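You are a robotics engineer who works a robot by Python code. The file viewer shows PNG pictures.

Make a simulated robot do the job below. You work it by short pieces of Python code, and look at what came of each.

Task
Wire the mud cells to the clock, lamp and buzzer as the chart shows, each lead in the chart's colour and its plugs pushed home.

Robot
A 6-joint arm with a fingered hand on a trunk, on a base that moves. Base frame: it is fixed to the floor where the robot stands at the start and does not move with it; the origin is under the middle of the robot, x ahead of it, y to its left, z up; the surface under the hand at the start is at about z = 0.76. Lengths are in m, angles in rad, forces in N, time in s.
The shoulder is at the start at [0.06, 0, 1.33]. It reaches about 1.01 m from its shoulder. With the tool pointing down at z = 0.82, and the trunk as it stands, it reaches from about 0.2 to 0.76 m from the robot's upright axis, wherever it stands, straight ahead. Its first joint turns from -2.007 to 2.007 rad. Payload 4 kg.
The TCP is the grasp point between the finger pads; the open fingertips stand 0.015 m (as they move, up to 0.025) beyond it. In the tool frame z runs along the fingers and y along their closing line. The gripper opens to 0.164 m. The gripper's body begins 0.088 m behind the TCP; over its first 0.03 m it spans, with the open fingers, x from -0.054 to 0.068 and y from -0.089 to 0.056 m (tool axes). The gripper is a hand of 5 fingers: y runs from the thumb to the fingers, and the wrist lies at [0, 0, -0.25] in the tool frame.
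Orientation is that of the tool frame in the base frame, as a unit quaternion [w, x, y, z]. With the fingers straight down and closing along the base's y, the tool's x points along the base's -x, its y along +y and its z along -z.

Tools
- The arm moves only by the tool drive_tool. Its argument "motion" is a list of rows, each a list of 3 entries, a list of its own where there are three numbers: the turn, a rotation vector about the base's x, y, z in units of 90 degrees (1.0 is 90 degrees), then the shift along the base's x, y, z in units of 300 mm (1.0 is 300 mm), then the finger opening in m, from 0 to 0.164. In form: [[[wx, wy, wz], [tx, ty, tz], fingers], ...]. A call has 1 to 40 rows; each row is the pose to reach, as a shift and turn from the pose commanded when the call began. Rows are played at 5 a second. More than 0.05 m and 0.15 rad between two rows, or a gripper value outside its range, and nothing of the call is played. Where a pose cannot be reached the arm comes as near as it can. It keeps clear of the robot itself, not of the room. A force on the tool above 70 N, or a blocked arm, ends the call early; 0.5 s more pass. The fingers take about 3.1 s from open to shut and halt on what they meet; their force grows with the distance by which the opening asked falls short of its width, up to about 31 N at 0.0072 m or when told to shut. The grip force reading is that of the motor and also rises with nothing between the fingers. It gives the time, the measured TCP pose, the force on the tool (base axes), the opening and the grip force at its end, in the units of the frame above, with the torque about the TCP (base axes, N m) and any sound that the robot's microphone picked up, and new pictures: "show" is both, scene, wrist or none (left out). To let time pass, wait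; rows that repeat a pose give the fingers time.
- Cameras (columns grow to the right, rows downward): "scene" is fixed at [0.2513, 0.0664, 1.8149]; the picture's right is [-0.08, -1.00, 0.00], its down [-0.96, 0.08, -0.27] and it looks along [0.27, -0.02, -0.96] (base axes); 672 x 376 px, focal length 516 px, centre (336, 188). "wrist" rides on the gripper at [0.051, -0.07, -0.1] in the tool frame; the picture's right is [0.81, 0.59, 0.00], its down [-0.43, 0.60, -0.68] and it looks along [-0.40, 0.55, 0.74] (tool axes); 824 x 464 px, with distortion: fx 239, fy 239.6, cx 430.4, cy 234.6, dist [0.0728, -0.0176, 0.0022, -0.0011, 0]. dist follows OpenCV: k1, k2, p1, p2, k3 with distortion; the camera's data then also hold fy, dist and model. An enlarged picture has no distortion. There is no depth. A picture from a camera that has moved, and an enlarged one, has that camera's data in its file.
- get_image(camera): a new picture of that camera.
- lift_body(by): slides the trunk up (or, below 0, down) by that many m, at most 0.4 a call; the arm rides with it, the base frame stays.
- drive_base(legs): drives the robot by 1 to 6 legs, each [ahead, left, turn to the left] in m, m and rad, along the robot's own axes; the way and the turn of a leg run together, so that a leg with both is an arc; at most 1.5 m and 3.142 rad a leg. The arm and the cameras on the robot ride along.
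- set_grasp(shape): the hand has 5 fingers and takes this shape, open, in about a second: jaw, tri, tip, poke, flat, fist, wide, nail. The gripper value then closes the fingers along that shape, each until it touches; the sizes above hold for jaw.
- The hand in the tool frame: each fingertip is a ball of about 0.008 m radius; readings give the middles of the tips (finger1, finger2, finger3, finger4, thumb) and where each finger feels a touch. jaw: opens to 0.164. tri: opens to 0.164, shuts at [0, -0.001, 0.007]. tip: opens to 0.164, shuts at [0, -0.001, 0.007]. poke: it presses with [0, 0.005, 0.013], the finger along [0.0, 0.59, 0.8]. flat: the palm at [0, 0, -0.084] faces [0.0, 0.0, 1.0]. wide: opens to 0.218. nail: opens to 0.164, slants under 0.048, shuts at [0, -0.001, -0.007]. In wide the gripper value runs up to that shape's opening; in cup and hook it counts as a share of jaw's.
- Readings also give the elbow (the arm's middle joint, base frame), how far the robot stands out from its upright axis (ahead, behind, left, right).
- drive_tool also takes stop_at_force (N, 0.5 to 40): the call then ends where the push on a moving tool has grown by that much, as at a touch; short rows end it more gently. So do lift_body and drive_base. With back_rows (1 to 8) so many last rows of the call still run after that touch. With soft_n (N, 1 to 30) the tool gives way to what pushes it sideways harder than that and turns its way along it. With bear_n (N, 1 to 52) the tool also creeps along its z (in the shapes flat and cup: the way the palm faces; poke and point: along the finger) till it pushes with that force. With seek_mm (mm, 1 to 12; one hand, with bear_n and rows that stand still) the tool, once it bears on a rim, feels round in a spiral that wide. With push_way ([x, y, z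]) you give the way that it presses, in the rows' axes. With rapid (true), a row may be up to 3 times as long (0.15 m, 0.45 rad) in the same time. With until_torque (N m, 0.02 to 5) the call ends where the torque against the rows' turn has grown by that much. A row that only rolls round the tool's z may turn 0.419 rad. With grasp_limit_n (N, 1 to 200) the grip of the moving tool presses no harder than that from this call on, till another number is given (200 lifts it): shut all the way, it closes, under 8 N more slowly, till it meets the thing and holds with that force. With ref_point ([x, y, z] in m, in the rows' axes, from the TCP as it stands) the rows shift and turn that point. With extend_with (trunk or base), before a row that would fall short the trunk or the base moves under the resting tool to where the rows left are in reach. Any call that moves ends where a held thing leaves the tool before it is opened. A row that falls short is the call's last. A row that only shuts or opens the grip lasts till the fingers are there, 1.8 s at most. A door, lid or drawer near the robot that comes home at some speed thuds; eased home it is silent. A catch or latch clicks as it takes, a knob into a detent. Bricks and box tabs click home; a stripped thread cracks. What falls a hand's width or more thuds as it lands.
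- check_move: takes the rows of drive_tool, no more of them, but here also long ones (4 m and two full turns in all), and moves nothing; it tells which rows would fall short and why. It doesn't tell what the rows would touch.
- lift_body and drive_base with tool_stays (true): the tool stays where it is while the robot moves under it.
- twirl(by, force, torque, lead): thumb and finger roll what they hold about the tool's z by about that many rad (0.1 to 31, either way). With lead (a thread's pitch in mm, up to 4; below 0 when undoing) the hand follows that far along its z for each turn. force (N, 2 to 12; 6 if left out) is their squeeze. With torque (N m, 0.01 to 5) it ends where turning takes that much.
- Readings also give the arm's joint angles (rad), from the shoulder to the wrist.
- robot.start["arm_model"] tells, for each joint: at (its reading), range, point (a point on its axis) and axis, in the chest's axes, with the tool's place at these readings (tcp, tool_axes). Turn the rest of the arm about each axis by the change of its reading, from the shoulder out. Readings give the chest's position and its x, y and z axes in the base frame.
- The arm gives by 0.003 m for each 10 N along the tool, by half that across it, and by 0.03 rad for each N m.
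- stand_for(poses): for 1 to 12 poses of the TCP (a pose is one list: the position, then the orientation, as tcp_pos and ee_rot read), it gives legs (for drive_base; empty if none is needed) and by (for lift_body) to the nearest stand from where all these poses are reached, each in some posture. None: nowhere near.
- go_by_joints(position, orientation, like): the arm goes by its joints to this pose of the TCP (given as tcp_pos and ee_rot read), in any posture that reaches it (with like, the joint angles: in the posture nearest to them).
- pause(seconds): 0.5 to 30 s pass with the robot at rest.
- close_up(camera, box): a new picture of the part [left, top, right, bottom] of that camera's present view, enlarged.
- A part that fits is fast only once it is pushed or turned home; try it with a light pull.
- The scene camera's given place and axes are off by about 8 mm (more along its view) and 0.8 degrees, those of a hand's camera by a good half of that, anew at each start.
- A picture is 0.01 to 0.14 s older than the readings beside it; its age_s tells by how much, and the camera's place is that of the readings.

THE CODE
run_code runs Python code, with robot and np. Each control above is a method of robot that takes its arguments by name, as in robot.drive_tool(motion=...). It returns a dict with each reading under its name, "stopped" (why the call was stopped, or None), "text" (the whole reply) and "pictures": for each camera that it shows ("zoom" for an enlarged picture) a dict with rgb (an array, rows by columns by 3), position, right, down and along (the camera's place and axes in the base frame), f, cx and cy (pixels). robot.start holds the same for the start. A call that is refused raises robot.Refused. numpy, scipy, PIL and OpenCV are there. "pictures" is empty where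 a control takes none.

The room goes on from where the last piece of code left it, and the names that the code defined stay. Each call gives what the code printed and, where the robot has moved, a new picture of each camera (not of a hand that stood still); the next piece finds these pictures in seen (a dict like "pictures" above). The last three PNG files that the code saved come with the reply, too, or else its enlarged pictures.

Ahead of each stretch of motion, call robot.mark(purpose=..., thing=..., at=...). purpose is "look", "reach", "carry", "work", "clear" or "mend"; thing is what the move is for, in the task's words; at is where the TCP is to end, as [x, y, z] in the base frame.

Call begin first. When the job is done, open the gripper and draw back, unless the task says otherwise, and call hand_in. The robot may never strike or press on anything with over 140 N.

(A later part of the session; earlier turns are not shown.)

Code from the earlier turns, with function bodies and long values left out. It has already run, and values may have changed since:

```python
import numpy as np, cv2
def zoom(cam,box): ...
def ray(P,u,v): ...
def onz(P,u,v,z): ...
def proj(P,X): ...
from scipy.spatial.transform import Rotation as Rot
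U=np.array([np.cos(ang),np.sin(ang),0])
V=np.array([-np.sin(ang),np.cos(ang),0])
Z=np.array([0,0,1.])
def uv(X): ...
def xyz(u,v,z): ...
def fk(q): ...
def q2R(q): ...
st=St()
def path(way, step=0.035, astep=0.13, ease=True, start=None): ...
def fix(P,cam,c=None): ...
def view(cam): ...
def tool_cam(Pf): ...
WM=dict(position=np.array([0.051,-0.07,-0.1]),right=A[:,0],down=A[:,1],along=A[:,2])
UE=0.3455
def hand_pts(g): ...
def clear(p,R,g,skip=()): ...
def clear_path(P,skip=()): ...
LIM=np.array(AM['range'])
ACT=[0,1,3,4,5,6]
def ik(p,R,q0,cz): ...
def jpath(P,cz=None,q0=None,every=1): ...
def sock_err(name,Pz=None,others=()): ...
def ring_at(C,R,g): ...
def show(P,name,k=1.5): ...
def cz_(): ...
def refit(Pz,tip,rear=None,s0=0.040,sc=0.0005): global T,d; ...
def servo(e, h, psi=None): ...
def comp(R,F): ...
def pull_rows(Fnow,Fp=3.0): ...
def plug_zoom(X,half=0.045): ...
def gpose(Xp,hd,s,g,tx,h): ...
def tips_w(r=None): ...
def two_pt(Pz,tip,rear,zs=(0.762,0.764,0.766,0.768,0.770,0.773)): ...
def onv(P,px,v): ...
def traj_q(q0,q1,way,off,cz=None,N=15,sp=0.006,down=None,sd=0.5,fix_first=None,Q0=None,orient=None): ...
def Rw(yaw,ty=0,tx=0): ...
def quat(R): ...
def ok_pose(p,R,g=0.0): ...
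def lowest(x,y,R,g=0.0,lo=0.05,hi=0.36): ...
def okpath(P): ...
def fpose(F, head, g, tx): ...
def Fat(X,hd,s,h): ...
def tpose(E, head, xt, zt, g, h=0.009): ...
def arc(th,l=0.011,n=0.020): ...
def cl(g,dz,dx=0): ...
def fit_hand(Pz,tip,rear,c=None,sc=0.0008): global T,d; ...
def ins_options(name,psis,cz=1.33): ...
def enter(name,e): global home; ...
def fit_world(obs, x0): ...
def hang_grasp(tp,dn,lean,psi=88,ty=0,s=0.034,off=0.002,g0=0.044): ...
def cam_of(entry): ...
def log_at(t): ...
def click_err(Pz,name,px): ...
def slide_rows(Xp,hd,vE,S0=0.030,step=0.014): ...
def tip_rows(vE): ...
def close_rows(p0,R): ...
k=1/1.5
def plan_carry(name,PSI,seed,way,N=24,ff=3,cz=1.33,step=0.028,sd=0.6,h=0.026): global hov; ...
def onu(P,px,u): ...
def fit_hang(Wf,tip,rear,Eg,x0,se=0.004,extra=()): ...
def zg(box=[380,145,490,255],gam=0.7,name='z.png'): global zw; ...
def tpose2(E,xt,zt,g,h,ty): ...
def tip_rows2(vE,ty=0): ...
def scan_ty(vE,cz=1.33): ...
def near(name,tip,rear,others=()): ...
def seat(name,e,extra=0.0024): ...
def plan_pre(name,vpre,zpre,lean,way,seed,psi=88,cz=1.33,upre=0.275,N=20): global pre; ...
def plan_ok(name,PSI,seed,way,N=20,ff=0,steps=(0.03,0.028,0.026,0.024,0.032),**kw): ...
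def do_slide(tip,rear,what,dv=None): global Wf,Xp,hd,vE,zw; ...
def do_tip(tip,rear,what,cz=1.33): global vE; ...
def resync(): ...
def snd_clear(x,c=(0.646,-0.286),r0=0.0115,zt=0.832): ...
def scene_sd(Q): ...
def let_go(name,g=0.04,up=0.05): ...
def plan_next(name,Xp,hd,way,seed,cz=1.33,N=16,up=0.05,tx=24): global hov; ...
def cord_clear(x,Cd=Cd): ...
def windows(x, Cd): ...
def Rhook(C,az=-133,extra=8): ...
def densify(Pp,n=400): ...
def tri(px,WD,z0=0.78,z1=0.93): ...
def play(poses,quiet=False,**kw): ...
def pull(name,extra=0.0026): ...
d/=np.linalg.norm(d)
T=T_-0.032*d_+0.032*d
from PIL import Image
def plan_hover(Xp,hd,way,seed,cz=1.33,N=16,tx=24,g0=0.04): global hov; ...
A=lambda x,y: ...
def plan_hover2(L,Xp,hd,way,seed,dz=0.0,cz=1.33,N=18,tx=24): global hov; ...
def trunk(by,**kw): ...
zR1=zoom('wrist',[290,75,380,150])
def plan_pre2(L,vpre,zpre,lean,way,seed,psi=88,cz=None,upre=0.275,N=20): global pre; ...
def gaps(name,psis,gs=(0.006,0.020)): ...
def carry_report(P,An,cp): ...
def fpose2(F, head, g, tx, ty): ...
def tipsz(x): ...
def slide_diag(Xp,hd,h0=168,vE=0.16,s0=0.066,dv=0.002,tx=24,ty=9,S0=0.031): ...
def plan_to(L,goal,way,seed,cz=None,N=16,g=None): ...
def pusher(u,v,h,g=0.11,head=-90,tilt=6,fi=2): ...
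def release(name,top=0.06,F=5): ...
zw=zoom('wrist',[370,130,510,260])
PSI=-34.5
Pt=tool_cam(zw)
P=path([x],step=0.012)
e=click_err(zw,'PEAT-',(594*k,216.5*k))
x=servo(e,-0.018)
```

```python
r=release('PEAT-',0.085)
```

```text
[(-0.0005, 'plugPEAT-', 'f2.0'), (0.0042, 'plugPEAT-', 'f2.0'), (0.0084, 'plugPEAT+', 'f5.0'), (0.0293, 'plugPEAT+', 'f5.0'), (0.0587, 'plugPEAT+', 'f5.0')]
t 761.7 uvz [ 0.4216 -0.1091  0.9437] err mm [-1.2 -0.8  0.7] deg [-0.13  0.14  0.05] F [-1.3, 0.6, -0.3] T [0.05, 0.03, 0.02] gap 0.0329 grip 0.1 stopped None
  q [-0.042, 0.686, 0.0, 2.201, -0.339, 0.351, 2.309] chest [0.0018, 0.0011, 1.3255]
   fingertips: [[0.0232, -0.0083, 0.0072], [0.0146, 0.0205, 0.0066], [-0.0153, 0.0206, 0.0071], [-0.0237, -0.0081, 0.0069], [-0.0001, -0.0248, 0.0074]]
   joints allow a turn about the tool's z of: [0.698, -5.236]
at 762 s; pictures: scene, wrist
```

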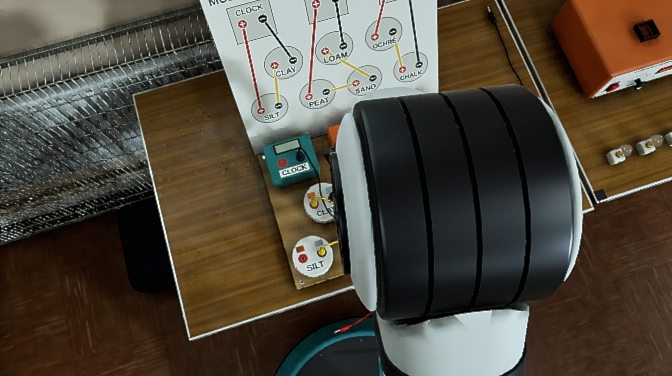

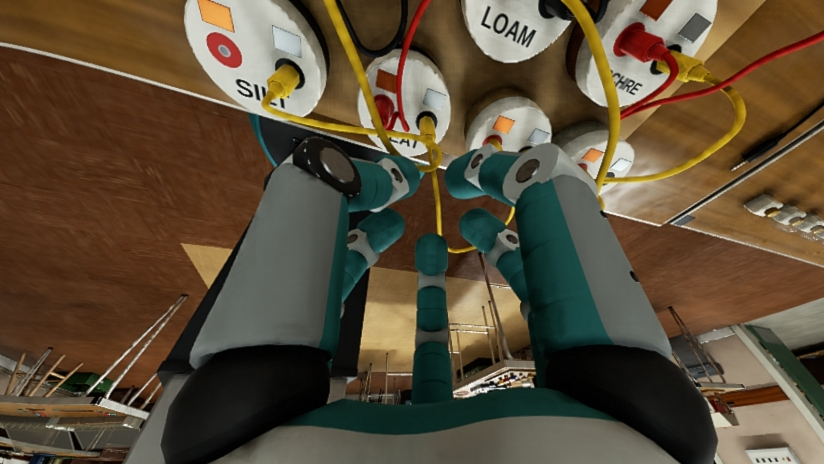

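```python
for i,l in enumerate(st.log):
    if l['clock']>135: break
    t=[x for x in l['text'].split('\n') if x.startswith('touch') or 'heard' in x]
    R_=q2R(l['ee_rot'])
    print(i,'%.1f'%l['clock'],l.get('shape'),uv(np.array(l['tcp_pos'])).round(3),'tilt %.0f'%np.degrees(np.arccos(-R_[2,2])),'gap',l['finger_gap'],'grip',l['finger_force'],'Fz',l['force'][2],'nt',(t[0].count('[')-1 if t and t[0].startswith('touch') else 0),[x for x in t if 'heard' in x],(l['stopped'] or '')[:70])
```

```text
0 0.9 tip [ 0.339 -0.364  1.066] tilt 0 gap 0.1638 grip 0.1 Fz 0.5 nt 0 [] 
1 3.5 tip [ 0.417 -0.403  0.903] tilt 0 gap 0.0542 grip 5.5 Fz -0.3 nt 0 [] 
2 5.0 tip [ 0.433 -0.405  0.793] tilt 0 gap 0.0339 grip 0.1 Fz 0.0 nt 0 [] 
3 7.2 tip [ 0.435 -0.405  0.776] tilt 0 gap 0.0321 grip 0.1 Fz -0.7 nt 1 [] stopped in row 8: the force on the tool changed by as much as was aske
4 8.8 tip [ 0.433 -0.406  0.776] tilt 0 gap 0.0098 grip 5.9 Fz 0.2 nt 3 [] 
5 11.1 tip [ 0.331 -0.411  0.9  ] tilt 0 gap 0.0097 grip 5.7 Fz -0.7 nt 3 [] 
6 13.5 tip [ 0.331 -0.411  0.901] tilt 0 gap 0.0099 grip 5.8 Fz -0.2 nt 3 [] 
7 16.9 tip [ 0.556 -0.397  0.889] tilt 18 gap 0.0002 grip 1.9 Fz 0.0 nt 0 [] stopped in row 15: the held thing left the tool; the commanded pose is
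8 19.4 tip [ 0.517 -0.407  0.795] tilt 0 gap 0.0319 grip 0.1 Fz -0.6 nt 0 [] 
9 20.9 tip [ 0.515 -0.403  0.776] tilt 0 gap 0.0321 grip 0.1 Fz 5.8 nt 3 [] 
10 22.0 tip [ 0.515 -0.403  0.774] tilt 0 gap 0.015 grip 26.0 Fz 1.5 nt 4 [] 
11 23.9 tip [ 0.553 -0.413  0.845] tilt 7 gap 0.0123 grip 28.0 Fz 0.7 nt 0 ['heard: thud'] stopped in row 8: the held thing left the tool; the commanded pose is 
12 25.2 tip [ 0.521 -0.42   0.885] tilt 0 gap 0.0434 grip 0.1 Fz 0.4 nt 0 [] 
13 26.2 nail [ 0.521 -0.42   0.885] tilt 0 gap 0.1562 grip 0.0 Fz -0.1 nt 0 [] 
14 28.6 nail [ 0.504 -0.406  0.826] tilt 0 gap 0.0467 grip 0.1 Fz 0.2 nt 0 [] 
15 30.2 nail [ 0.502 -0.403  0.778] tilt 11 gap 0.0299 grip 0.1 Fz -0.1 nt 0 [] 
16 32.7 nail [ 0.505 -0.406  0.764] tilt 11 gap 0.0299 grip 0.0 Fz 1.6 nt 1 [] stopped in row 7: the force on the tool changed by as much as was aske
17 34.4 nail [ 0.507 -0.406  0.766] tilt 11 gap 0.0134 grip 0.0 Fz 8.3 nt 1 [] 
18 36.3 nail [ 0.498 -0.399  0.781] tilt 5 gap 0.0299 grip 0.0 Fz -0.7 nt 0 [] 
19 38.4 nail [ 0.499 -0.399  0.76 ] tilt 5 gap 0.0301 grip 0.0 Fz 2.9 nt 2 [] 
20 40.3 nail [ 0.499 -0.399  0.763] tilt 5 gap 0.0165 grip 4.4 Fz 8.6 nt 4 [] 
21 42.9 nail [ 0.497 -0.4    0.766] tilt 6 gap 0.0225 grip 0.1 Fz 3.1 nt 2 [] 
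22 44.2 nail [ 0.496 -0.4    0.766] tilt 6 gap 0.013 grip 6.0 Fz 4.9 nt 5 [] 
23 45.3 nail [ 0.498 -0.399  0.771] tilt 5 gap 0.0275 grip 0.0 Fz -0.1 nt 0 [] 
24 46.2 nail [ 0.501 -0.394  0.771] tilt 5 gap 0.036 grip 0.0 Fz 0.1 nt 0 [] 
25 48.7 nail [ 0.5   -0.395  0.779] tilt 5 gap 0.0154 grip 20.1 Fz 0.2 nt 3 [] 
26 50.7 nail [ 0.5   -0.395  0.778] tilt 6 gap 0.0151 grip 18.7 Fz 0.5 nt 4 [] 
27 51.7 nail [ 0.504 -0.402  0.8  ] tilt 2 gap 0.0099 grip 10.6 Fz -0.4 nt 0 [] stopped in row 3: the held thing left the tool; the commanded pose is 
28 53.6 nail [ 0.48  -0.42   0.864] tilt 6 gap 0.0487 grip 0.1 Fz -0.3 nt 0 [] 
29 54.5 jaw [ 0.48  -0.42   0.864] tilt 6 gap 0.1542 grip 0.1 Fz -0.4 nt 0 [] 
30 57.3 jaw [ 0.485 -0.386  0.795] tilt 20 gap 0.0406 grip 1.2 Fz -0.5 nt 0 [] 
31 59.5 jaw [ 0.485 -0.388  0.782] tilt 20 gap 0.0351 grip 0.1 Fz 2.7 nt 2 [] stopped in row 8: the force on the tool changed by as much as was aske
32 60.5 jaw [ 0.486 -0.387  0.78 ] tilt 20 gap 0.0192 grip 5.3 Fz 3.4 nt 3 [] 
33 64.9 jaw [ 0.381 -0.419  0.78 ] tilt 20 gap 0.0179 grip 5.1 Fz -0.3 nt 2 [] 
34 66.2 jaw [ 0.344 -0.417  0.78 ] tilt 20 gap 0.0179 grip 4.6 Fz -0.3 nt 2 [] stopped in row 5: the held thing left the tool; the commanded pose is 
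35 67.7 jaw [ 0.344 -0.419  0.781] tilt 20 gap 0.0313 grip 0.1 Fz 3.3 nt 2 [] 
36 70.2 jaw [ 0.304 -0.418  0.78 ] tilt 20 gap 0.0117 grip 0.1 Fz 0.0 nt 0 [] 
37 71.2 jaw [ 0.304 -0.418  0.78 ] tilt 20 gap 0.0342 grip 0.0 Fz -0.5 nt 0 [] 
38 77.7 jaw [ 0.356 -0.425  0.791] tilt 20 gap 0.0342 grip 0.0 Fz -0.1 nt 0 [] 
39 80.7 jaw [ 0.398 -0.428  0.785] tilt 20 gap 0.0169 grip 0.0 Fz 11.0 nt 1 [] 
40 83.1 jaw [ 0.497 -0.424  0.785] tilt 20 gap 0.0174 grip 0.0 Fz 2.1 nt 1 [] 
41 86.0 jaw [ 0.602 -0.426  0.777] tilt 1 gap 0.0175 grip 0.0 Fz -0.7 nt 0 [] 
42 92.9 jaw [ 0.28  -0.43   0.869] tilt 5 gap 0.0493 grip 0.1 Fz -0.8 nt 0 [] 
43 95.7 jaw [ 0.263 -0.352  0.83 ] tilt 14 gap 0.0537 grip 0.0 Fz -0.1 nt 0 [] 
44 97.9 jaw [ 0.259 -0.352  0.701] tilt 14 gap 0.0537 grip 0.1 Fz -0.1 nt 0 [] 
45 99.8 jaw [ 0.298 -0.417  0.541] tilt 33 gap 0.0538 grip 0.0 Fz -1.1 nt 0 [] 
46 103.9 jaw [ 0.318 -0.451  0.476] tilt 33 gap 0.0164 grip 15.3 Fz 0.5 nt 5 [] 
47 106.1 jaw [ 0.259 -0.351  0.681] tilt 14 gap 0.0162 grip 15.7 Fz 0.4 nt 5 [] 
48 108.2 jaw [ 0.26  -0.352  0.81 ] tilt 14 gap 0.0162 grip 15.1 Fz 0.4 nt 5 [] 
49 112.5 jaw [ 0.274 -0.17   0.952] tilt 0 gap 0.0162 grip 14.9 Fz -0.2 nt 5 [] 
50 117.2 jaw [ 0.517 -0.167  0.89 ] tilt 11 gap 0.0162 grip 15.7 Fz -0.8 nt 5 [] 
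51 118.3 jaw [ 0.52  -0.168  0.868] tilt 11 gap 0.0162 grip 15.2 Fz 0.2 nt 5 [] 
52 120.4 jaw [ 0.518 -0.167  0.854] tilt 11 gap 0.0162 grip 15.4 Fz -2.1 nt 5 [] stopped in row 8: the force on the tool changed by as much as was aske
53 122.3 jaw [ 0.519 -0.166  0.846] tilt 11 gap 0.0171 grip 22.2 Fz 17.6 nt 5 [] 
54 123.0 jaw [ 0.518 -0.166  0.841] tilt 11 gap 0.0171 grip 21.9 Fz 11.2 nt 5 ['heard: snap'] 
55 123.9 jaw [ 0.518 -0.166  0.842] tilt 11 gap 0.017 grip 21.9 Fz -3.2 nt 5 [] 
56 128.6 jaw [ 0.359 -0.3    1.021] tilt 0 gap 0.0591 grip 0.1 Fz 0.0 nt 0 [] 
57 130.9 jaw [ 0.399 -0.226  0.976] tilt 22 gap 0.0591 grip 0.0 Fz 0.6 nt 0 [] 
58 132.3 jaw [ 0.391 -0.195  0.885] tilt 18 gap 0.0512 grip 0.3 Fz -0.5 nt 0 []
at 762 s; pictures: none, as the robot has not moved
```

```python
WR=fix(zR1,'wrist');S0_=fix(seen['scene'],'scene')
print('wrist cam',WR['position'],'scene cam',S0_['position'])
wp=[(720,135),(578,299),(545,345),(520,392),(490,455),(472,505),(470,535),(487,563),(505,543),(535,510),(565,455),(580,410),(586,376)]
sp=np.array([(668,663),(701,651),(720,642),(740,629),(755,618),(764,611)])/2
for px in wp:
    o=WR['position'];dd=ray(WR,px[0]*k,px[1]*k);dd=dd[1] if isinstance(dd,tuple) else dd
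    out=[]
    for z_ in (0.258,0.22,0.15,0.08,0.02):
        X=o+dd*(z_-o[2])/dd[2];out.append('z%.2f r%.3f px%s'%(z_,np.hypot(*X[:2]),(proj(S0_,X)*2).round(0).astype(int).tolist()))
    print(px,' | '.join(out))
z3=zoom('wrist',[230,90,330,180]);show(np.clip((z3['rgb']/255.)**0.6*255,0,255).astype(np.uint8),'z.png',1.0)
z4=zoom('scene',[320,285,410,345]);show(np.clip((z4['rgb']/255.)**0.6*255,0,255).astype(np.uint8),'s.png',1.5)
```

```text
wrist cam [0.2198 0.296  0.8762] scene cam [0.2582 0.0697 1.8087]
(720, 135) z0.26 r0.275 px[670, 666] | z0.22 r0.275 px[679, 663] | z0.15 r0.275 px[695, 659] | z0.08 r0.278 px[709, 655] | z0.02 r0.283 px[720, 652]
(578, 299) z0.26 r0.282 px[707, 651] | z0.22 r0.285 px[717, 648] | z0.15 r0.293 px[735, 643] | z0.08 r0.305 px[751, 638] | z0.02 r0.317 px[764, 634]
(545, 345) z0.26 r0.287 px[716, 647] | z0.22 r0.291 px[727, 643] | z0.15 r0.302 px[745, 638] | z0.08 r0.316 px[762, 633] | z0.02 r0.331 px[776, 628]
(520, 392) z0.26 r0.293 px[725, 641] | z0.22 r0.299 px[736, 638] | z0.15 r0.312 px[755, 632] | z0.08 r0.329 px[772, 626] | z0.02 r0.345 px[786, 622]
(490, 455) z0.26 r0.304 px[736, 633] | z0.22 r0.311 px[748, 630] | z0.15 r0.328 px[767, 623] | z0.08 r0.348 px[785, 617] | z0.02 r0.367 px[799, 613]
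(472, 505) z0.26 r0.314 px[745, 627] | z0.22 r0.322 px[756, 623] | z0.15 r0.342 px[776, 616] | z0.08 r0.364 px[794, 610] | z0.02 r0.385 px[809, 605]
(470, 535) z0.26 r0.321 px[748, 622] | z0.22 r0.330 px[760, 618] | z0.15 r0.350 px[780, 611] | z0.08 r0.374 px[798, 605] | z0.02 r0.396 px[813, 599]
(487, 563) z0.26 r0.328 px[748, 617] | z0.22 r0.338 px[760, 612] | z0.15 r0.359 px[780, 605] | z0.08 r0.384 px[798, 598] | z0.02 r0.406 px[813, 593]
(505, 543) z0.26 r0.325 px[743, 619] | z0.22 r0.334 px[754, 615] | z0.15 r0.354 px[774, 607] | z0.08 r0.377 px[792, 601] | z0.02 r0.399 px[807, 595]
(535, 510) z0.26 r0.320 px[734, 622] | z0.22 r0.328 px[745, 618] | z0.15 r0.346 px[765, 611] | z0.08 r0.367 px[782, 605] | z0.02 r0.386 px[796, 600]
(565, 455) z0.26 r0.311 px[723, 629] | z0.22 r0.317 px[734, 625] | z0.15 r0.332 px[753, 619] | z0.08 r0.350 px[770, 612] | z0.02 r0.367 px[784, 608]
(580, 410) z0.26 r0.303 px[717, 635] | z0.22 r0.308 px[727, 631] | z0.15 r0.321 px[746, 625] | z0.08 r0.337 px[762, 619] | z0.02 r0.353 px[776, 615]
(586, 376) z0.26 r0.297 px[712, 640] | z0.22 r0.302 px[723, 636] | z0.15 r0.313 px[741, 630] | z0.08 r0.327 px[758, 625] | z0.02 r0.342 px[771, 620]
at 762 s; pictures: z.png, s.png
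```

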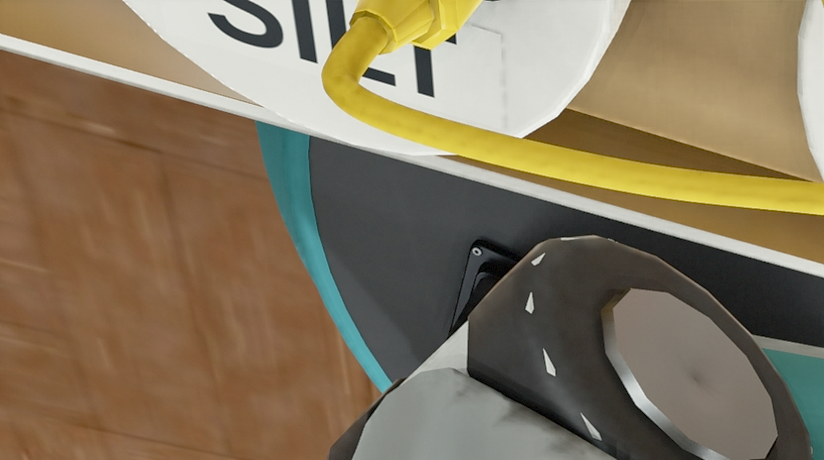

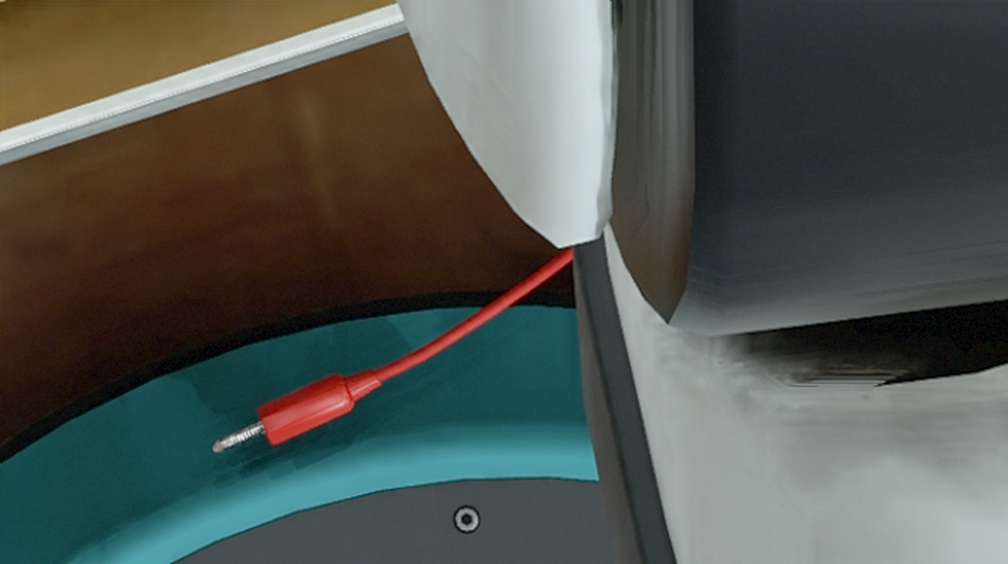

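```python
print(U,V,[np.round(p_,3).tolist() for p_ in fk(np.zeros(7))[2]])
def onray(P,px,z): return onz(P,px[0]*k,px[1]*k,z)
CORD=np.array([onray(WR,px,z_) for px,z_ in [((720,135),0.258),((578,299),0.258),((545,345),0.256),((520,392),0.254),((490,455),0.247),((472,505),0.236),((470,535),0.224),((487,563),0.203),((505,543),0.185),((535,510),0.155),((565,455),0.11),((580,410),0.075),((586,376),0.055)]])
print(np.c_[CORD,np.hypot(CORD[:,0],CORD[:,1])].round(3));print('length',np.linalg.norm(np.diff(CORD[1:],axis=0),axis=1).sum())
print([ (proj(S0_,X)*2).round(0).tolist() for X in CORD])
print(robot.start['arm_model'])
```

```text
[0.9746 0.2241 0.    ] [-0.2241  0.9746  0.    ] [[0.059, 0.0, -0.1], [0.059, 0.0, 0.0], [0.059, 0.0, 0.106], [0.097, 0.0, 0.353], [0.058, 0.0, 0.483], [0.058, 0.0, 0.757], [0.058, 0.0, 0.827]]
[[ 0.265  0.074  0.258  0.275]
 [ 0.281  0.019  0.258  0.282]
 [ 0.287  0.004  0.256  0.287]
 [ 0.294 -0.011  0.254  0.294]
 [ 0.304 -0.032  0.247  0.306]
 [ 0.315 -0.051  0.236  0.319]
 [ 0.323 -0.064  0.224  0.329]
 [ 0.335 -0.076  0.203  0.343]
 [ 0.335 -0.077  0.185  0.344]
 [ 0.335 -0.078  0.155  0.344]
 [ 0.332 -0.081  0.11   0.342]
 [ 0.328 -0.084  0.075  0.338]
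 [ 0.322 -0.085  0.055  0.333]]
length 0.27748963557396783
[[670.0, 666.0], [707.0, 651.0], [717.0, 646.0], [726.0, 641.0], [740.0, 632.0], [751.0, 624.0], [759.0, 619.0], [765.0, 611.0], [764.0, 611.0], [763.0, 612.0], [763.0, 615.0], [763.0, 619.0], [763.0, 623.0]]
{'at': [0.66881, 0.45274, 0.0, 2.09317, -0.00017, 0.59568, -2.23961], 'range': [[-1.95477, 1.95477], [-0.31416, 2.70526], [0.0, 0.0], [0.03491, 2.56563], [-2.86234, 2.86234], [-1.41372, 1.41372], [-3.00197, 3.00197]], 'point': [[0.0588, 0.0003, -0.0996], [0.0587, 0.0003, 0.0004], [0.0949, -0.0284, 0.0956], [0.2069, -0.117, 0.3008], [0.2892, -0.1821, 0.2156], [0.4105, -0.2778, -0.0117], [0.4105, -0.2778, -0.0817]], 'axis': [[0.001, -0.0002, -1.0], [0.6201, 0.7845, 0.0004], [0.0, 0.0, 0.0], [0.6201, 0.7845, 0.0004], [0.4411, -0.3481, -0.8272], [0.62, 0.7846, 0.0004], [0.001, -0.0003, -1.0]], 'slides': [False, False, False, False, False, False, False], 'tcp': [0.4107, -0.2778, -0.2618], 'tool_axes': [[-1.0, -0.0001, -0.001], [-0.0001, 1.0, -0.0003], [0.001, -0.0003, -1.0]]}
at 762 s; pictures: none, as the robot has not moved
```

```python
def Rlean(lam,lean,roll=0):
    # wrist lies toward world heading lam from the ring; window (tool +y) faces away from the wrist
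    h=np.array([np.cos(np.radians(lam)),np.sin(np.radians(lam)),0]);z=-Z*np.cos(np.radians(lean))-h*np.sin(np.radians(lean));y=-h*np.cos(np.radians(lean))+Z*np.sin(np.radians(lean))
    return np.array([np.cross(y,z),y,z]).T@Rot.from_euler('z',roll,degrees=True).as_matrix()
def slab(Q):
    du=UE-Q[:,0];dz=np.maximum(Q[:,2]-0.76,0.724-Q[:,2]);dv=Q[:,1]-0.283
    a=np.maximum(np.c_[du,dz,dv],0);return np.linalg.norm(a,axis=1)+np.minimum(np.max(np.c_[du,dz,dv],axis=1),0)
def arm_pts(q,cz):
    p,R,pts=fk(q);c=np.array([0.001,-0.001,cz]);pts=[x+c for x in pts];o=[]
    for a,b,ra,rb in ((pts[1],pts[3],0.07,0.062),(pts[3],pts[4],0.066,0.06),(pts[4],pts[5],0.06,0.05),(pts[5],pts[6],0.05,0.045)):
        for t in np.linspace(0,1,6): o.append(np.r_[a+(b-a)*t,ra+(rb-ra)*t])
    ax=np.cross(pts[3]-pts[1],Z);ax/=np.linalg.norm(ax)+1e-9
    for s in (-0.025,0.025): o.append(np.r_[pts[3]+s*ax,0.068])
    return np.array(o)
def arm_table(q,cz): A_=arm_pts(q,cz);return float((slab(uv(A_[:,:3]))-A_[:,3]).min())
def base_sd(Q,Rb=0.30,H=0.252):
    dr=np.hypot(Q[:,0],Q[:,1])-Rb;dz=Q[:,2]-H;return np.where((dr>0)&(dz>0),np.hypot(dr,dz),np.maximum(dr,dz))
def hand_base(x):
    H,lab=hand_pts(x[2]);Q=x[0]+H[:,:3]@x[1].T;dd=base_sd(Q)-H[:,3];return round(float(dd.min()),4),lab[dd.argmin()],round(float((Q[:,2]-H[:,3]).min()),3)
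C=np.array([0.337,-0.078,0.17]);res=[]
for lam in (-13,-30,-45,-60,-75,-90):
  for lean in (30,40,50,60):
    x=ring_at(C,Rlean(lam,lean),0.028);hb=hand_base(x);best=None
    for cz in (0.475,0.52,0.57):
      for sd_ in ([0.4,1.0,0,2.0,0.5,1.0,0],[0.4,1.0,0,2.0,-0.8,1.0,2],[0.4,1.0,0,2.0,0.8,1.0,-2],[0.4,1.0,0,2.0,2.2,-1.0,1.5],[0.4,1.0,0,2.0,-2.2,-1.0,-1]):
        q,e,pts=ik(x[0],x[1],np.array(sd_,float),cz);m=np.minimum(q-LIM[:,0],LIM[:,1]-q)[ACT].min()
        if e<0.001:
            sc=(min(m,0.1),arm_table(q,cz))
            if best is None or sc>best[0]: best=(sc,cz,q[ACT].round(2).tolist(),uv(pts[3]).round(2).tolist())
    print(lam,lean,hb,None if best is None else (np.round(best[0],3).tolist(),)+best[1:])
```

```text
-13 30 (0.0212, 'f3.0', 0.149) ([-0.125, -0.006], 0.475, [0.26, 0.58, 2.17, -0.02, 0.92, 3.13], [0.26, -0.12, 0.75])
-13 40 (0.0229, 'f3.0', 0.146) ([-0.127, -0.019], 0.475, [0.26, 0.7, 2.04, -0.02, 1.11, 3.13], [0.28, -0.13, 0.72])
-13 50 (0.0249, 'f3.0', 0.144) ([-0.128, -0.025], 0.475, [0.25, 0.82, 1.9, -0.02, 1.29, 3.13], [0.31, -0.15, 0.69])
-13 60 (0.0274, 'f3.0', 0.137) ([-0.129, 0.005], 0.475, [0.25, 0.94, 1.78, -0.02, 1.47, 3.13], [0.33, -0.16, 0.65])
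-30 30 (0.0146, 'f2.2', 0.149) ([-0.056, 0.005], 0.475, [0.35, 0.57, 2.18, 0.11, 0.91, -3.06], [0.25, -0.14, 0.75])
-30 40 (0.0196, 'f2.0', 0.146) ([-0.069, -0.006], 0.475, [0.36, 0.69, 2.05, 0.12, 1.1, -3.07], [0.27, -0.16, 0.72])
-30 50 (0.0216, 'f2.0', 0.144) ([-0.077, -0.015], 0.475, [0.37, 0.81, 1.92, 0.12, 1.28, -3.08], [0.29, -0.17, 0.69])
-30 60 (0.0239, 'f2.0', 0.137) ([-0.082, 0.006], 0.475, [0.38, 0.94, 1.79, 0.12, 1.46, -3.08], [0.31, -0.19, 0.65])
-45 30 (0.0083, 'f2.2', 0.149) ([0.027, 0.018], 0.475, [0.43, 0.56, 2.21, 0.23, 0.88, -2.97], [0.23, -0.15, 0.75])
-45 40 (0.0176, 'f2.1', 0.146) ([-0.001, 0.009], 0.475, [0.46, 0.68, 2.08, 0.24, 1.07, -3.0], [0.25, -0.17, 0.73])
-45 50 (0.0197, 'f2.0', 0.144) ([-0.019, -0.002], 0.475, [0.48, 0.8, 1.96, 0.25, 1.25, -3.02], [0.27, -0.2, 0.69])
-45 60 (0.0218, 'f2.0', 0.137) ([-0.021, -0.016], 0.57, [0.49, 1.17, 1.68, -2.88, -1.33, 0.09], [0.31, -0.24, 0.67])
-60 30 (0.0038, 'f2.2', 0.149) ([0.1, 0.034], 0.475, [0.5, 0.54, 2.25, 0.35, 0.84, -2.9], [0.22, -0.16, 0.76])
-60 40 (0.0117, 'f2.2', 0.146) ([0.1, 0.006], 0.52, [0.55, 0.78, 2.09, -2.75, -0.95, 0.16], [0.25, -0.21, 0.74])
-60 50 (0.019, 'f2.0', 0.144) ([0.1, -0.004], 0.52, [0.58, 0.89, 1.97, -2.75, -1.13, 0.14], [0.26, -0.23, 0.71])
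-60 60 (0.0208, 'f2.0', 0.137) ([0.1, 0.005], 0.52, [0.61, 1.01, 1.84, -2.75, -1.31, 0.13], [0.27, -0.25, 0.67])
-75 30 (0.0017, 'f2.2', 0.149) ([0.1, 0.051], 0.475, [0.57, 0.51, 2.31, -2.65, -0.79, 0.3], [0.2, -0.16, 0.76])
-75 40 (0.0071, 'f2.2', 0.146) ([0.1, 0.046], 0.475, [0.64, 0.62, 2.21, -2.63, -0.96, 0.24], [0.21, -0.19, 0.74])
-75 50 (0.0128, 'f2.2', 0.144) ([0.1, 0.037], 0.475, [0.68, 0.74, 2.1, -2.62, -1.12, 0.19], [0.22, -0.22, 0.71])
-75 60 (0.0186, 'f2.2', 0.137) ([0.1, 0.039], 0.475, [0.72, 0.86, 1.99, -2.61, -1.29, 0.16], [0.23, -0.25, 0.68])
-90 30 (-0.0014, 'f1.2', 0.149) ([0.1, 0.068], 0.475, [0.64, 0.48, 2.39, -2.49, -0.72, 0.34], [0.19, -0.16, 0.77])
-90 40 (0.0006, 'f1.2', 0.146) ([0.1, 0.066], 0.475, [0.72, 0.59, 2.3, -2.47, -0.88, 0.25], [0.19, -0.2, 0.75])
-90 50 (0.0021, 'f1.2', 0.144) ([0.1, 0.06], 0.475, [0.78, 0.71, 2.2, -2.46, -1.05, 0.19], [0.2, -0.23, 0.72])
-90 60 (0.0031, 'f1.2', 0.137) ([0.1, 0.061], 0.475, [0.82, 0.83, 2.11, -2.46, -1.2, 0.15], [0.2, -0.26, 0.69])
at 762 s; pictures: none, as the robot has not moved
```

```python
def R2q(R): x,y,z,w=Rot.from_matrix(R).as_quat();return [float(w),float(x),float(y),float(z)]
for zc,rr in ((0.17,0.345),(0.14,0.344),(0.11,0.342)):
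  for lam,lean,roll in ((-72,55,12),(-66,55,12),(-72,60,12)):
    C=np.array([rr*np.cos(-0.23),rr*np.sin(-0.23),zc]);x=ring_at(C,Rlean(lam,lean,roll),0.028)
    q,e,pts=ik(x[0],x[1],np.array([0.7,0.8,0,2.0,0.5,1.2,-2.7]),0.475)
    try: t=robot.stand_for(poses=[[float(a) for a in x[0]]+R2q(x[1])])['text'].replace('\n',' | ')[:160]
    except Exception as ex: t=str(ex)[:200]
    print(zc,lam,lean,q[ACT].round(2),'e %.4f'%e,'table %.3f'%arm_table(q,0.475),hand_base(x),t)
print(st.last['trunk travel left (down, up)'],st.last['chest position'])
```

```text
0.17 -72 55 [ 0.68  0.81  2.03  0.49  1.22 -2.76] e 0.0000 table 0.032 (0.0164, 'f1.1', 0.143) legs: [[-0.075, 0.0, 0.0]] | by: -0.7
0.17 -66 55 [ 0.64  0.82  1.99  0.44  1.25 -2.77] e 0.0000 table 0.024 (0.0192, 'f1.0', 0.143) legs: [] | by: -0.6
0.17 -72 60 [ 0.7   0.87  1.98  0.5   1.3  -2.77] e 0.0000 table 0.035 (0.0168, 'f1.1', 0.138) legs: [[-0.075, 0.0, 0.0]] | by: -0.7
0.14 -72 55 [ 0.68  0.89  2.    0.5   1.18 -2.78] e 0.0000 table 0.034 (0.0154, 'f1.1', 0.113) legs: [[0.0, 0.075, 0.0]] | by: -0.7
0.14 -66 55 [ 0.64  0.9   1.96  0.44  1.21 -2.79] e 0.0000 table 0.027 (0.0182, 'f1.0', 0.113) legs: [[0.0, 0.075, 0.0]] | by: -0.7
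0.14 -72 60 [ 0.7   0.95  1.94  0.5   1.27 -2.79] e 0.0000 table 0.042 (0.0159, 'f1.1', 0.108) legs: [[-0.075, -0.075, 0.0]] | by: -0.7
0.11 -72 55 [ 0.69  0.97  1.96  0.51  1.14 -2.8 ] e 0.0000 table 0.043 (0.0134, 'f1.1', 0.083) legs: [[0.0, 0.075, 0.0]] | by: -0.7
0.11 -66 55 [ 0.64  0.98  1.92  0.45  1.17 -2.81] e 0.0000 table 0.038 (0.0162, 'f1.0', 0.083) legs: [[-0.075, -0.075, 0.0]] | by: -0.7
0.11 -72 60 [ 0.7   1.03  1.9   0.51  1.23 -2.81] e 0.0001 table 0.056 (0.0139, 'f1.1', 0.078) legs: [[-0.075, -0.075, 0.0]] | by: -0.7
[-0.854, 0.136] [0.0018, 0.0011, 1.3255]
at 762 s; pictures: scene, wrist
```

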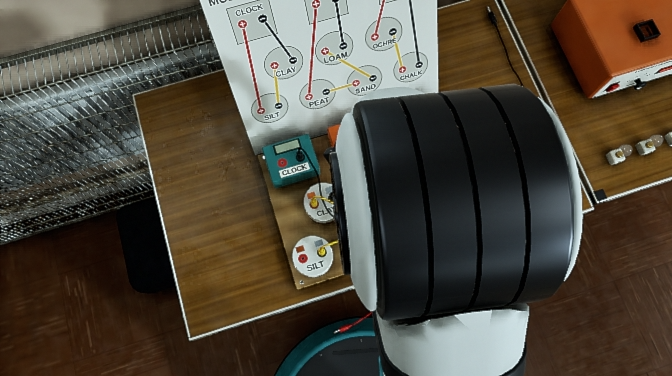

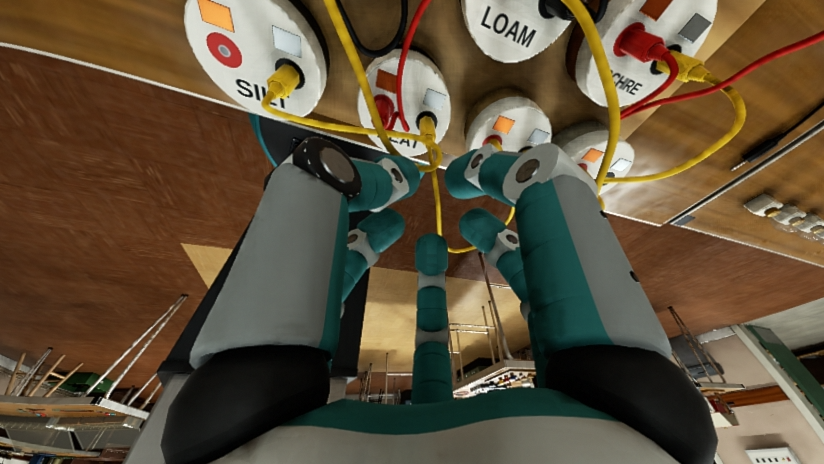

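```python
def reach_ok(x):
    r=robot.stand_for(poses=[[float(a) for a in x[0]]+R2q(x[1])]);return r.get('legs')==[]
import time
t0=time.time()
for zc in (0.17,0.12):
  for lam,lean,roll in ((-72,58,12),(-72,58,0),(-64,58,12),(-64,58,0),(-58,58,6),(-64,64,6),(-50,60,12)):
    lo,hi=0.330,0.362
    for it in range(5):
        rr=(lo+hi)/2;C=np.array([rr*np.cos(-0.23),rr*np.sin(-0.23),zc]);x=ring_at(C,Rlean(lam,lean,roll),0.034)
        if reach_ok(x): hi=rr
        else: lo=rr
    C=np.array([hi*np.cos(-0.23),hi*np.sin(-0.23),zc]);x=ring_at(C,Rlean(lam,lean,roll),0.034)
    q,e,pts=ik(x[0],x[1],np.array([0.7,0.8,0,2.0,0.5,1.2,-2.7]),0.475)
    print(zc,lam,lean,roll,'r min %.4f'%hi,hand_base(x),q[ACT].round(2),'table %.3f'%arm_table(q,0.475))
print(time.time()-t0)
```

```text
0.17 -72 58 12 r min 0.3480 (0.0178, 'f1.0', 0.139) [ 0.69  0.85  1.99  0.5   1.27 -2.76] table 0.033
0.17 -72 58 0 r min 0.3460 (0.0178, 'f2.1', 0.138) [ 0.69  0.85  2.    0.5   1.27 -2.97] table 0.033
0.17 -64 58 12 r min 0.3430 (0.0155, 'f1.0', 0.139) [ 0.64  0.86  1.96  0.42  1.31 -2.78] table 0.024
0.17 -64 58 0 r min 0.3440 (0.0163, 'f2.0', 0.138) [ 0.64  0.86  1.95  0.42  1.31 -2.99] table 0.023
0.17 -58 58 6 r min 0.3420 (0.0154, 'f2.0', 0.139) [ 0.59  0.87  1.93  0.36  1.33 -2.89] table 0.017
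0.17 -64 64 6 r min 0.3410 (0.0143, 'f1.0', 0.132) [ 0.65  0.93  1.89  0.42  1.4  -2.89] table 0.032
0.17 -50 60 12 r min 0.3380 (0.0131, 'f2.0', 0.137) [ 0.54  0.91  1.88  0.29  1.39 -2.81] table 0.013
0.12 -72 58 12 r min 0.3480 (0.0178, 'f1.0', 0.089) [ 0.69  0.98  1.92  0.51  1.22 -2.8 ] table 0.046
0.12 -72 58 0 r min 0.3460 (0.0178, 'f2.1', 0.088) [ 0.69  0.98  1.93  0.51  1.21 -3.01] table 0.046
0.12 -64 58 12 r min 0.3430 (0.0155, 'f1.0', 0.089) [ 0.64  0.99  1.89  0.43  1.25 -2.8 ] table 0.040
0.12 -64 58 0 r min 0.3450 (0.0173, 'f2.0', 0.088) [ 0.63  0.99  1.88  0.43  1.25 -3.01] table 0.040
0.12 -58 58 6 r min 0.3420 (0.0154, 'f2.0', 0.089) [ 0.59  1.    1.86  0.37  1.27 -2.92] table 0.037
0.12 -64 64 6 r min 0.3410 (0.0143, 'f1.0', 0.082) [ 0.65  1.06  1.82  0.43  1.35 -2.92] table 0.058
0.12 -50 60 12 r min 0.3380 (0.0131, 'f2.0', 0.087) [ 0.54  1.03  1.81  0.3   1.33 -2.83] table 0.040
26.299894094467163
at 762 s; pictures: scene, wrist
```

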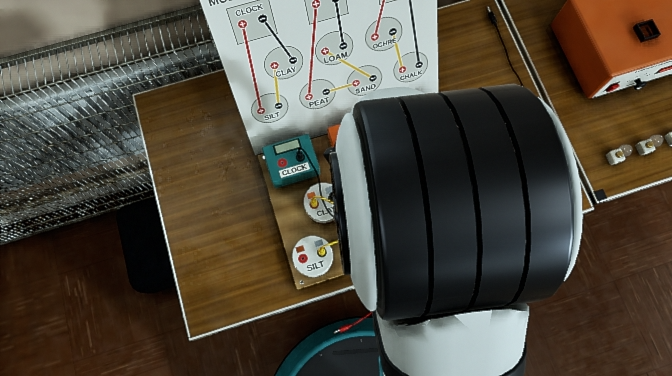

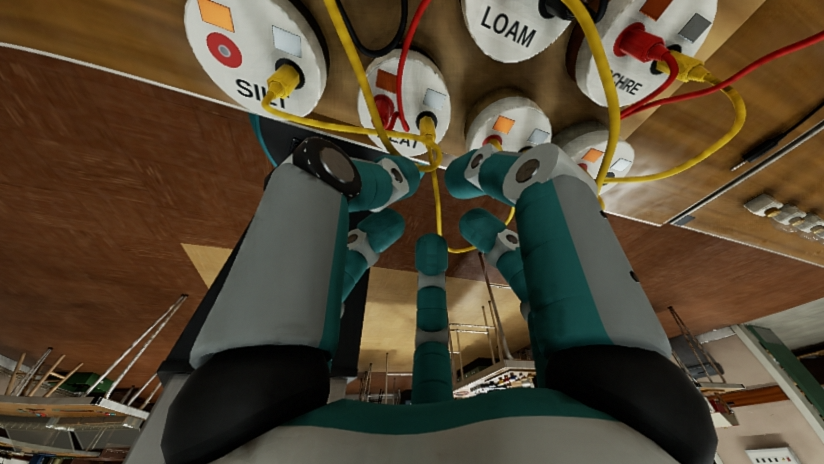

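```python
def cam_at(clock):
    l=min(st.log,key=lambda l:abs(l['clock']-clock));p=np.array(l['tcp_pos']);R=q2R(l['ee_rot']);P_=dict(seen['wrist'])
    P_.update(position=p+R@WM['position'],right=R@WM['right'],down=R@WM['down'],along=R@WM['along']);return fix(P_,'wrist')
for clk,pxs in ((581.3,[(319,50),(291,92),(426,150),(610,5)]),(559.2,[(437,73),(405,106)]),(627.9,[(421,84)])):
    Pc_=cam_at(clk)
    for px in pxs: X=onz(Pc_,px[0],px[1],0.0);print(clk,px,'world',X[:2].round(3),'uv',uv(X)[:2].round(3),'r %.2f'%np.hypot(*X[:2]))
Pc_=cam_at(557.3)
for px,z_ in (((597,50),0.01),((606,49),0.03),((640,22),0.15)): X=onz(Pc_,px[0],px[1],z_);print('red',X.round(3),np.hypot(*X[:2]).round(3))
Rcap=Rlean(-56,60,14);Ccap=np.array([0.342*np.cos(-0.235),0.342*np.sin(-0.235),0.125]);xc=ring_at(Ccap,Rcap,0.030)
qc=ik(xc[0],xc[1],np.array([0.6,1.0,0,1.9,0.4,1.25,-2.8]),0.478)[0];print(qc.round(2),arm_table(qc,0.478),hand_base(xc))
qd=qc.copy();qd[0]+=0.40;qd[3]-=0.12;qd[1]+=0.0;qd[5]+=0.05
p_,R_,pts=fk(qd);print('descent tcp',(p_+[0,0,0.478]).round(3),np.hypot(*p_[:2]),'max u of arm',(uv(arm_pts(qd,1.0)[:,:3])[:,0]+arm_pts(qd,1.0)[:,3]).max())
xd=(p_+np.array([0.001,-0.001,cz_()]),R_,0.030);H,lab=hand_pts(0.03);print('max u hand',(uv(xd[0]+H[:,:3]@R_.T)[:,0]+H[:,3]).max(),hand_base((p_+[0,0,0.478],R_,0.03)),uv(xd[0]))
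```

```text
581.3 (319, 50) world [ 0.512 -0.416] uv [ 0.406 -0.52 ] r 0.66
581.3 (291, 92) world [ 0.551 -0.551] uv [ 0.414 -0.661] r 0.78
581.3 (426, 150) world [ 0.966 -0.313] uv [ 0.872 -0.521] r 1.02
581.3 (610, 5) world [0.81  0.327] uv [0.863 0.137] r 0.87
559.2 (437, 73) world [ 0.511 -0.415] uv [ 0.405 -0.518] r 0.66
559.2 (405, 106) world [ 0.552 -0.544] uv [ 0.416 -0.654] r 0.77
627.9 (421, 84) world [0.36  0.209] uv [0.398 0.123] r 0.42
red [ 0.315 -0.072  0.01 ] 0.324
red [ 0.325 -0.06   0.03 ] 0.33
red [ 0.319 -0.04   0.15 ] 0.321
[ 0.58  1.03  0.    1.82  0.35  1.32 -2.78] 0.038763077697126294 (0.0179, 'f1.0', 0.093)
descent tcp [ 0.31  -0.227  0.136] 0.3847259232734686 max u of arm 0.2911720176829075
max u hand 0.3069923337297381 (0.0565, 'f2.0', 0.104) [ 0.2524 -0.2922  0.9837]
at 762 s; pictures: none, as the robot has not moved
```

```python
Rcap=Rlean(-56,60,-72);xc=ring_at(Ccap,Rcap,0.030)
qc=ik(xc[0],xc[1],np.array([0.6,1.0,0,1.9,0.4,1.25,2.0]),0.478)[0];print(qc.round(2),arm_table(qc,0.478),hand_base(xc),reach_ok(xc))
qd=qc.copy();qd[0]+=0.40;qd[3]-=0.10;qd[5]+=0.02
p_,R_,pts=fk(qd);xd=(p_+np.array([0.001,-0.001,cz_()]),R_,0.030);H,lab=hand_pts(0.03)
print('max u hand',(uv(xd[0]+H[:,:3]@R_.T)[:,0]+H[:,3]).max(),'arm',(uv(arm_pts(qd,1.0)[:,:3])[:,0]+arm_pts(qd,1.0)[:,3]).max(),hand_base((p_+[0,0,0.478],R_,0.03)),uv(xd[0]))
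P=plan_to([],xd,[xyz(0.415,-0.115,1.0),xyz(0.34,-0.20,1.025)],qd,N=14)
print(len(P));jpath(P,every=2);clear_path(P);print([uv(x[0]).round(3).tolist() for x in P])
```

```text
[0.58 1.03 0.   1.82 0.35 1.32 2.  ] 0.038747811012441624 (0.0164, 'f3.0', 0.092) True
max u hand 0.31759836787567103 arm 0.28874716940723044 (0.0489, 'f3.0', 0.098) [ 0.2499 -0.2871  0.9775]
goal q [0.98 1.03 0.   1.72 0.35 1.34 2.  ]
14
0 [-0.04  0.65  2.19 -0.28  0.42  2.29] dq 0.07 e 0.0000 margin 0.38 elbow [ 0.3  -0.06  1.58] wrist [ 0.45 -0.09  1.21]
2 [ 0.04  0.57  2.14 -0.1   0.7   2.22] dq 0.12 e 0.0000 margin 0.43 elbow [ 0.27 -0.07  1.6 ] wrist [ 0.47 -0.13  1.25]
4 [ 0.22  0.6   2.08 -0.02  0.87  2.17] dq 0.09 e 0.0000 margin 0.49 elbow [ 0.27 -0.11  1.6 ] wrist [ 0.46 -0.21  1.25]
6 [0.4  0.66 2.01 0.06 1.01 2.13] dq 0.09 e 0.0000 margin 0.40 elbow [ 0.26 -0.16  1.58] wrist [ 0.43 -0.29  1.24]
8 [0.58 0.75 1.93 0.15 1.13 2.09] dq 0.09 e 0.0000 margin 0.28 elbow [ 0.24 -0.21  1.56] wrist [ 0.39 -0.36  1.21]
10 [0.76 0.86 1.84 0.24 1.23 2.05] dq 0.09 e 0.0000 margin 0.18 elbow [ 0.22 -0.26  1.53] wrist [ 0.33 -0.43  1.18]
12 [0.94 0.99 1.75 0.33 1.32 2.01] dq 0.09 e 0.0000 margin 0.09 elbow [ 0.18 -0.3   1.49] wrist [ 0.26 -0.48  1.13]
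13 [0.98 1.03 1.72 0.35 1.34 2.  ] dq 0.04 e 0.0000 margin 0.07 elbow [ 0.17 -0.32  1.48] wrist [ 0.24 -0.49  1.12]
max dq 0.16 max e 0.0001 min margin 0.07
min clearance (0.0775, 'plugPEAT+', 'f5.0', 0) of 14 rows
[[0.423, -0.11, 0.962], [0.416, -0.114, 0.996], [0.404, -0.126, 1.01], [0.388, -0.145, 1.017], [0.371, -0.166, 1.021], [0.354, -0.185, 1.024], [0.338, -0.202, 1.025], [0.324, -0.217, 1.023], [0.31, -0.23, 1.019], [0.297, -0.244, 1.013], [0.284, -0.256, 1.005], [0.27, -0.269, 0.995], [0.257, -0.281, 0.984], [0.25, -0.287, 0.977]]
at 762 s; pictures: scene, wrist
```

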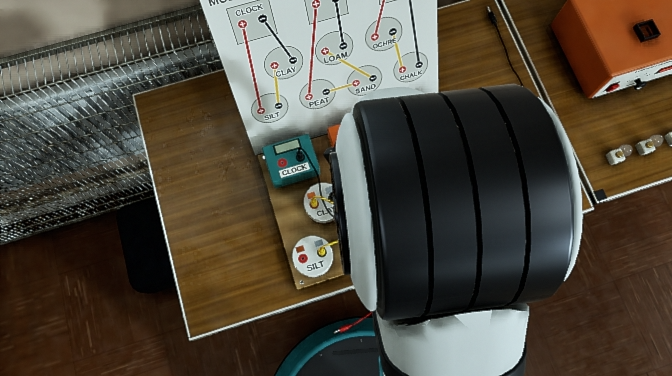

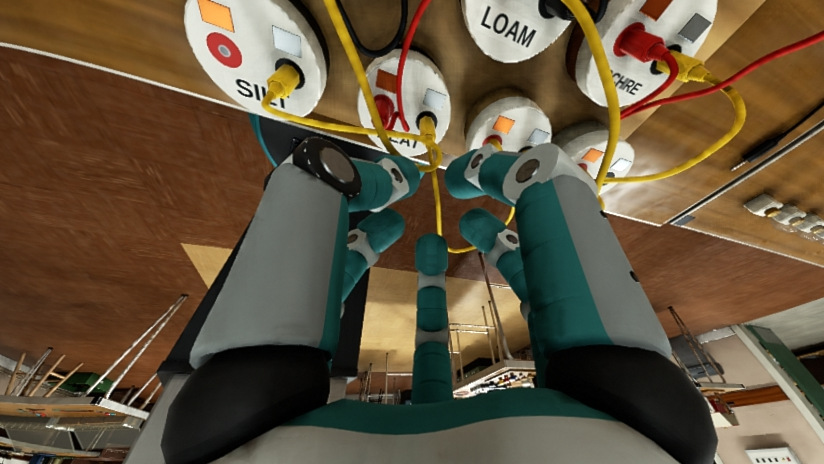

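```python
qd[0]+=0.07
p_,R_,pts=fk(qd);xd=(p_+np.array([0.001,-0.001,cz_()]),R_,0.030);print('max u hand',(uv(xd[0]+H[:,:3]@R_.T)[:,0]+H[:,3]).max())
P=plan_to([],xd,[xyz(0.415,-0.115,1.0),xyz(0.34,-0.20,1.025)],qd,N=14);jpath(P,every=0);clear_path(P)
robot.mark(purpose='mend',thing='fallen red lead, reach for its cord',at=[float(a) for a in xc[0]])
r=play(P)
zs=zoom('scene',[320,280,420,345]);Sf=fix(zs,'scene');show(np.clip((zs['rgb']/255.)**0.55*255,0,255).astype(np.uint8),'s.png',1.5)
```

```text
max u hand 0.2889815066561023
goal q [1.05 1.03 0.   1.72 0.35 1.34 2.  ]
max dq 0.15 max e 0.0001 min margin 0.07
min clearance (0.0769, 'plugPEAT+', 'f5.0', 0) of 15 rows
t 765.5 uvz [ 0.2319 -0.3011  0.9797] err mm [ 1.8 -0.9  2.3] deg [ 0.12 -0.04  0.37] F [0.2, 0.2, 0.6] T [-0.01, 0.0, 0.02] gap 0.0298 grip 0.2 stopped None
  q [1.054, 1.019, 0.0, 1.724, 0.347, 1.346, 1.997] chest [0.0009, -0.0003, 1.3264]
   fingertips: [[0.0221, -0.0072, 0.0074], [0.0138, 0.0196, 0.0069], [-0.0137, 0.0192, 0.0068], [-0.0215, -0.0068, 0.0067], [0.0002, -0.0226, 0.0064]]
   joints allow a turn about the tool's z of: [0.873, -4.887]
at 766 s; pictures: scene, wrist, s.png
```

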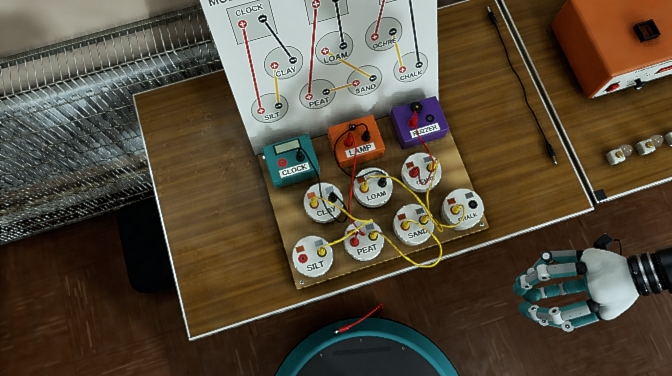

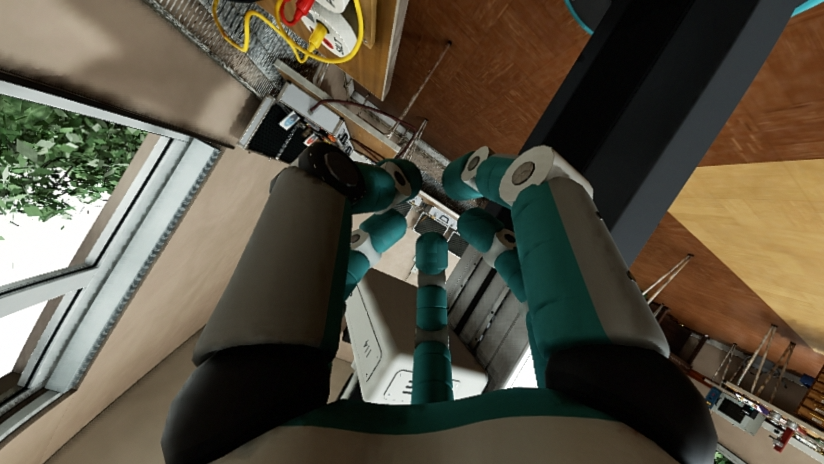

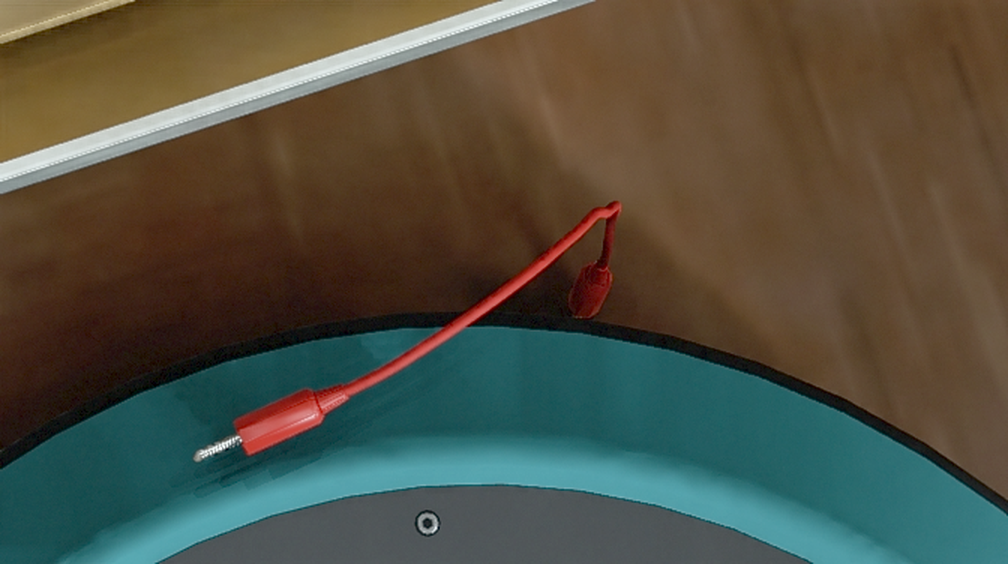

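```python
SR=Sf
r=trunk(-0.4);a1=view('wrist')
r=trunk(-0.4);print(r['trunk travel left (down, up)'])
Image.fromarray(np.clip((a1['rgb']/255.)**0.6*255,0,255).astype(np.uint8)).resize((1236,696)).save('a.png')
```

```text
trunk dz -0.3989 None
t 771.0 uvz [ 0.2314 -0.3009  0.5786] err mm [ 1.3 -0.8  1.2] deg [ 0.12 -0.04  0.37] F [0.4, 0.1, -0.1] T [0.0, -0.01, -0.01] gap 0.0298 grip 0.1 stopped None
  q [1.054, 1.025, 0.0, 1.723, 0.347, 1.344, 1.997] chest [0.0019, -0.0002, 0.9275]
   fingertips: [[0.0221, -0.0072, 0.0074], [0.0138, 0.0196, 0.0069], [-0.0137, 0.0192, 0.0068], [-0.0215, -0.0068, 0.0067], [0.0002, -0.0226, 0.0064]]
trunk dz -0.4004 None
t 776.5 uvz [ 0.2319 -0.3001  0.1797] err mm [1.6 0.1 2.3] deg [ 0.12 -0.04  0.37] F [0.7, -0.5, 0.2] T [-0.01, -0.01, 0.01] gap 0.0298 grip 0.0 stopped None
  q [1.054, 1.023, 0.0, 1.721, 0.347, 1.346, 1.997] chest [0.0012, 0.0, 0.5271]
   fingertips: [[0.0221, -0.0072, 0.0074], [0.0138, 0.0196, 0.0069], [-0.0137, 0.0192, 0.0068], [-0.0215, -0.0068, 0.0067], [0.0002, -0.0226, 0.0064]]
[-0.054, 0.936]
at 777 s; pictures: scene, wrist, a.png
```

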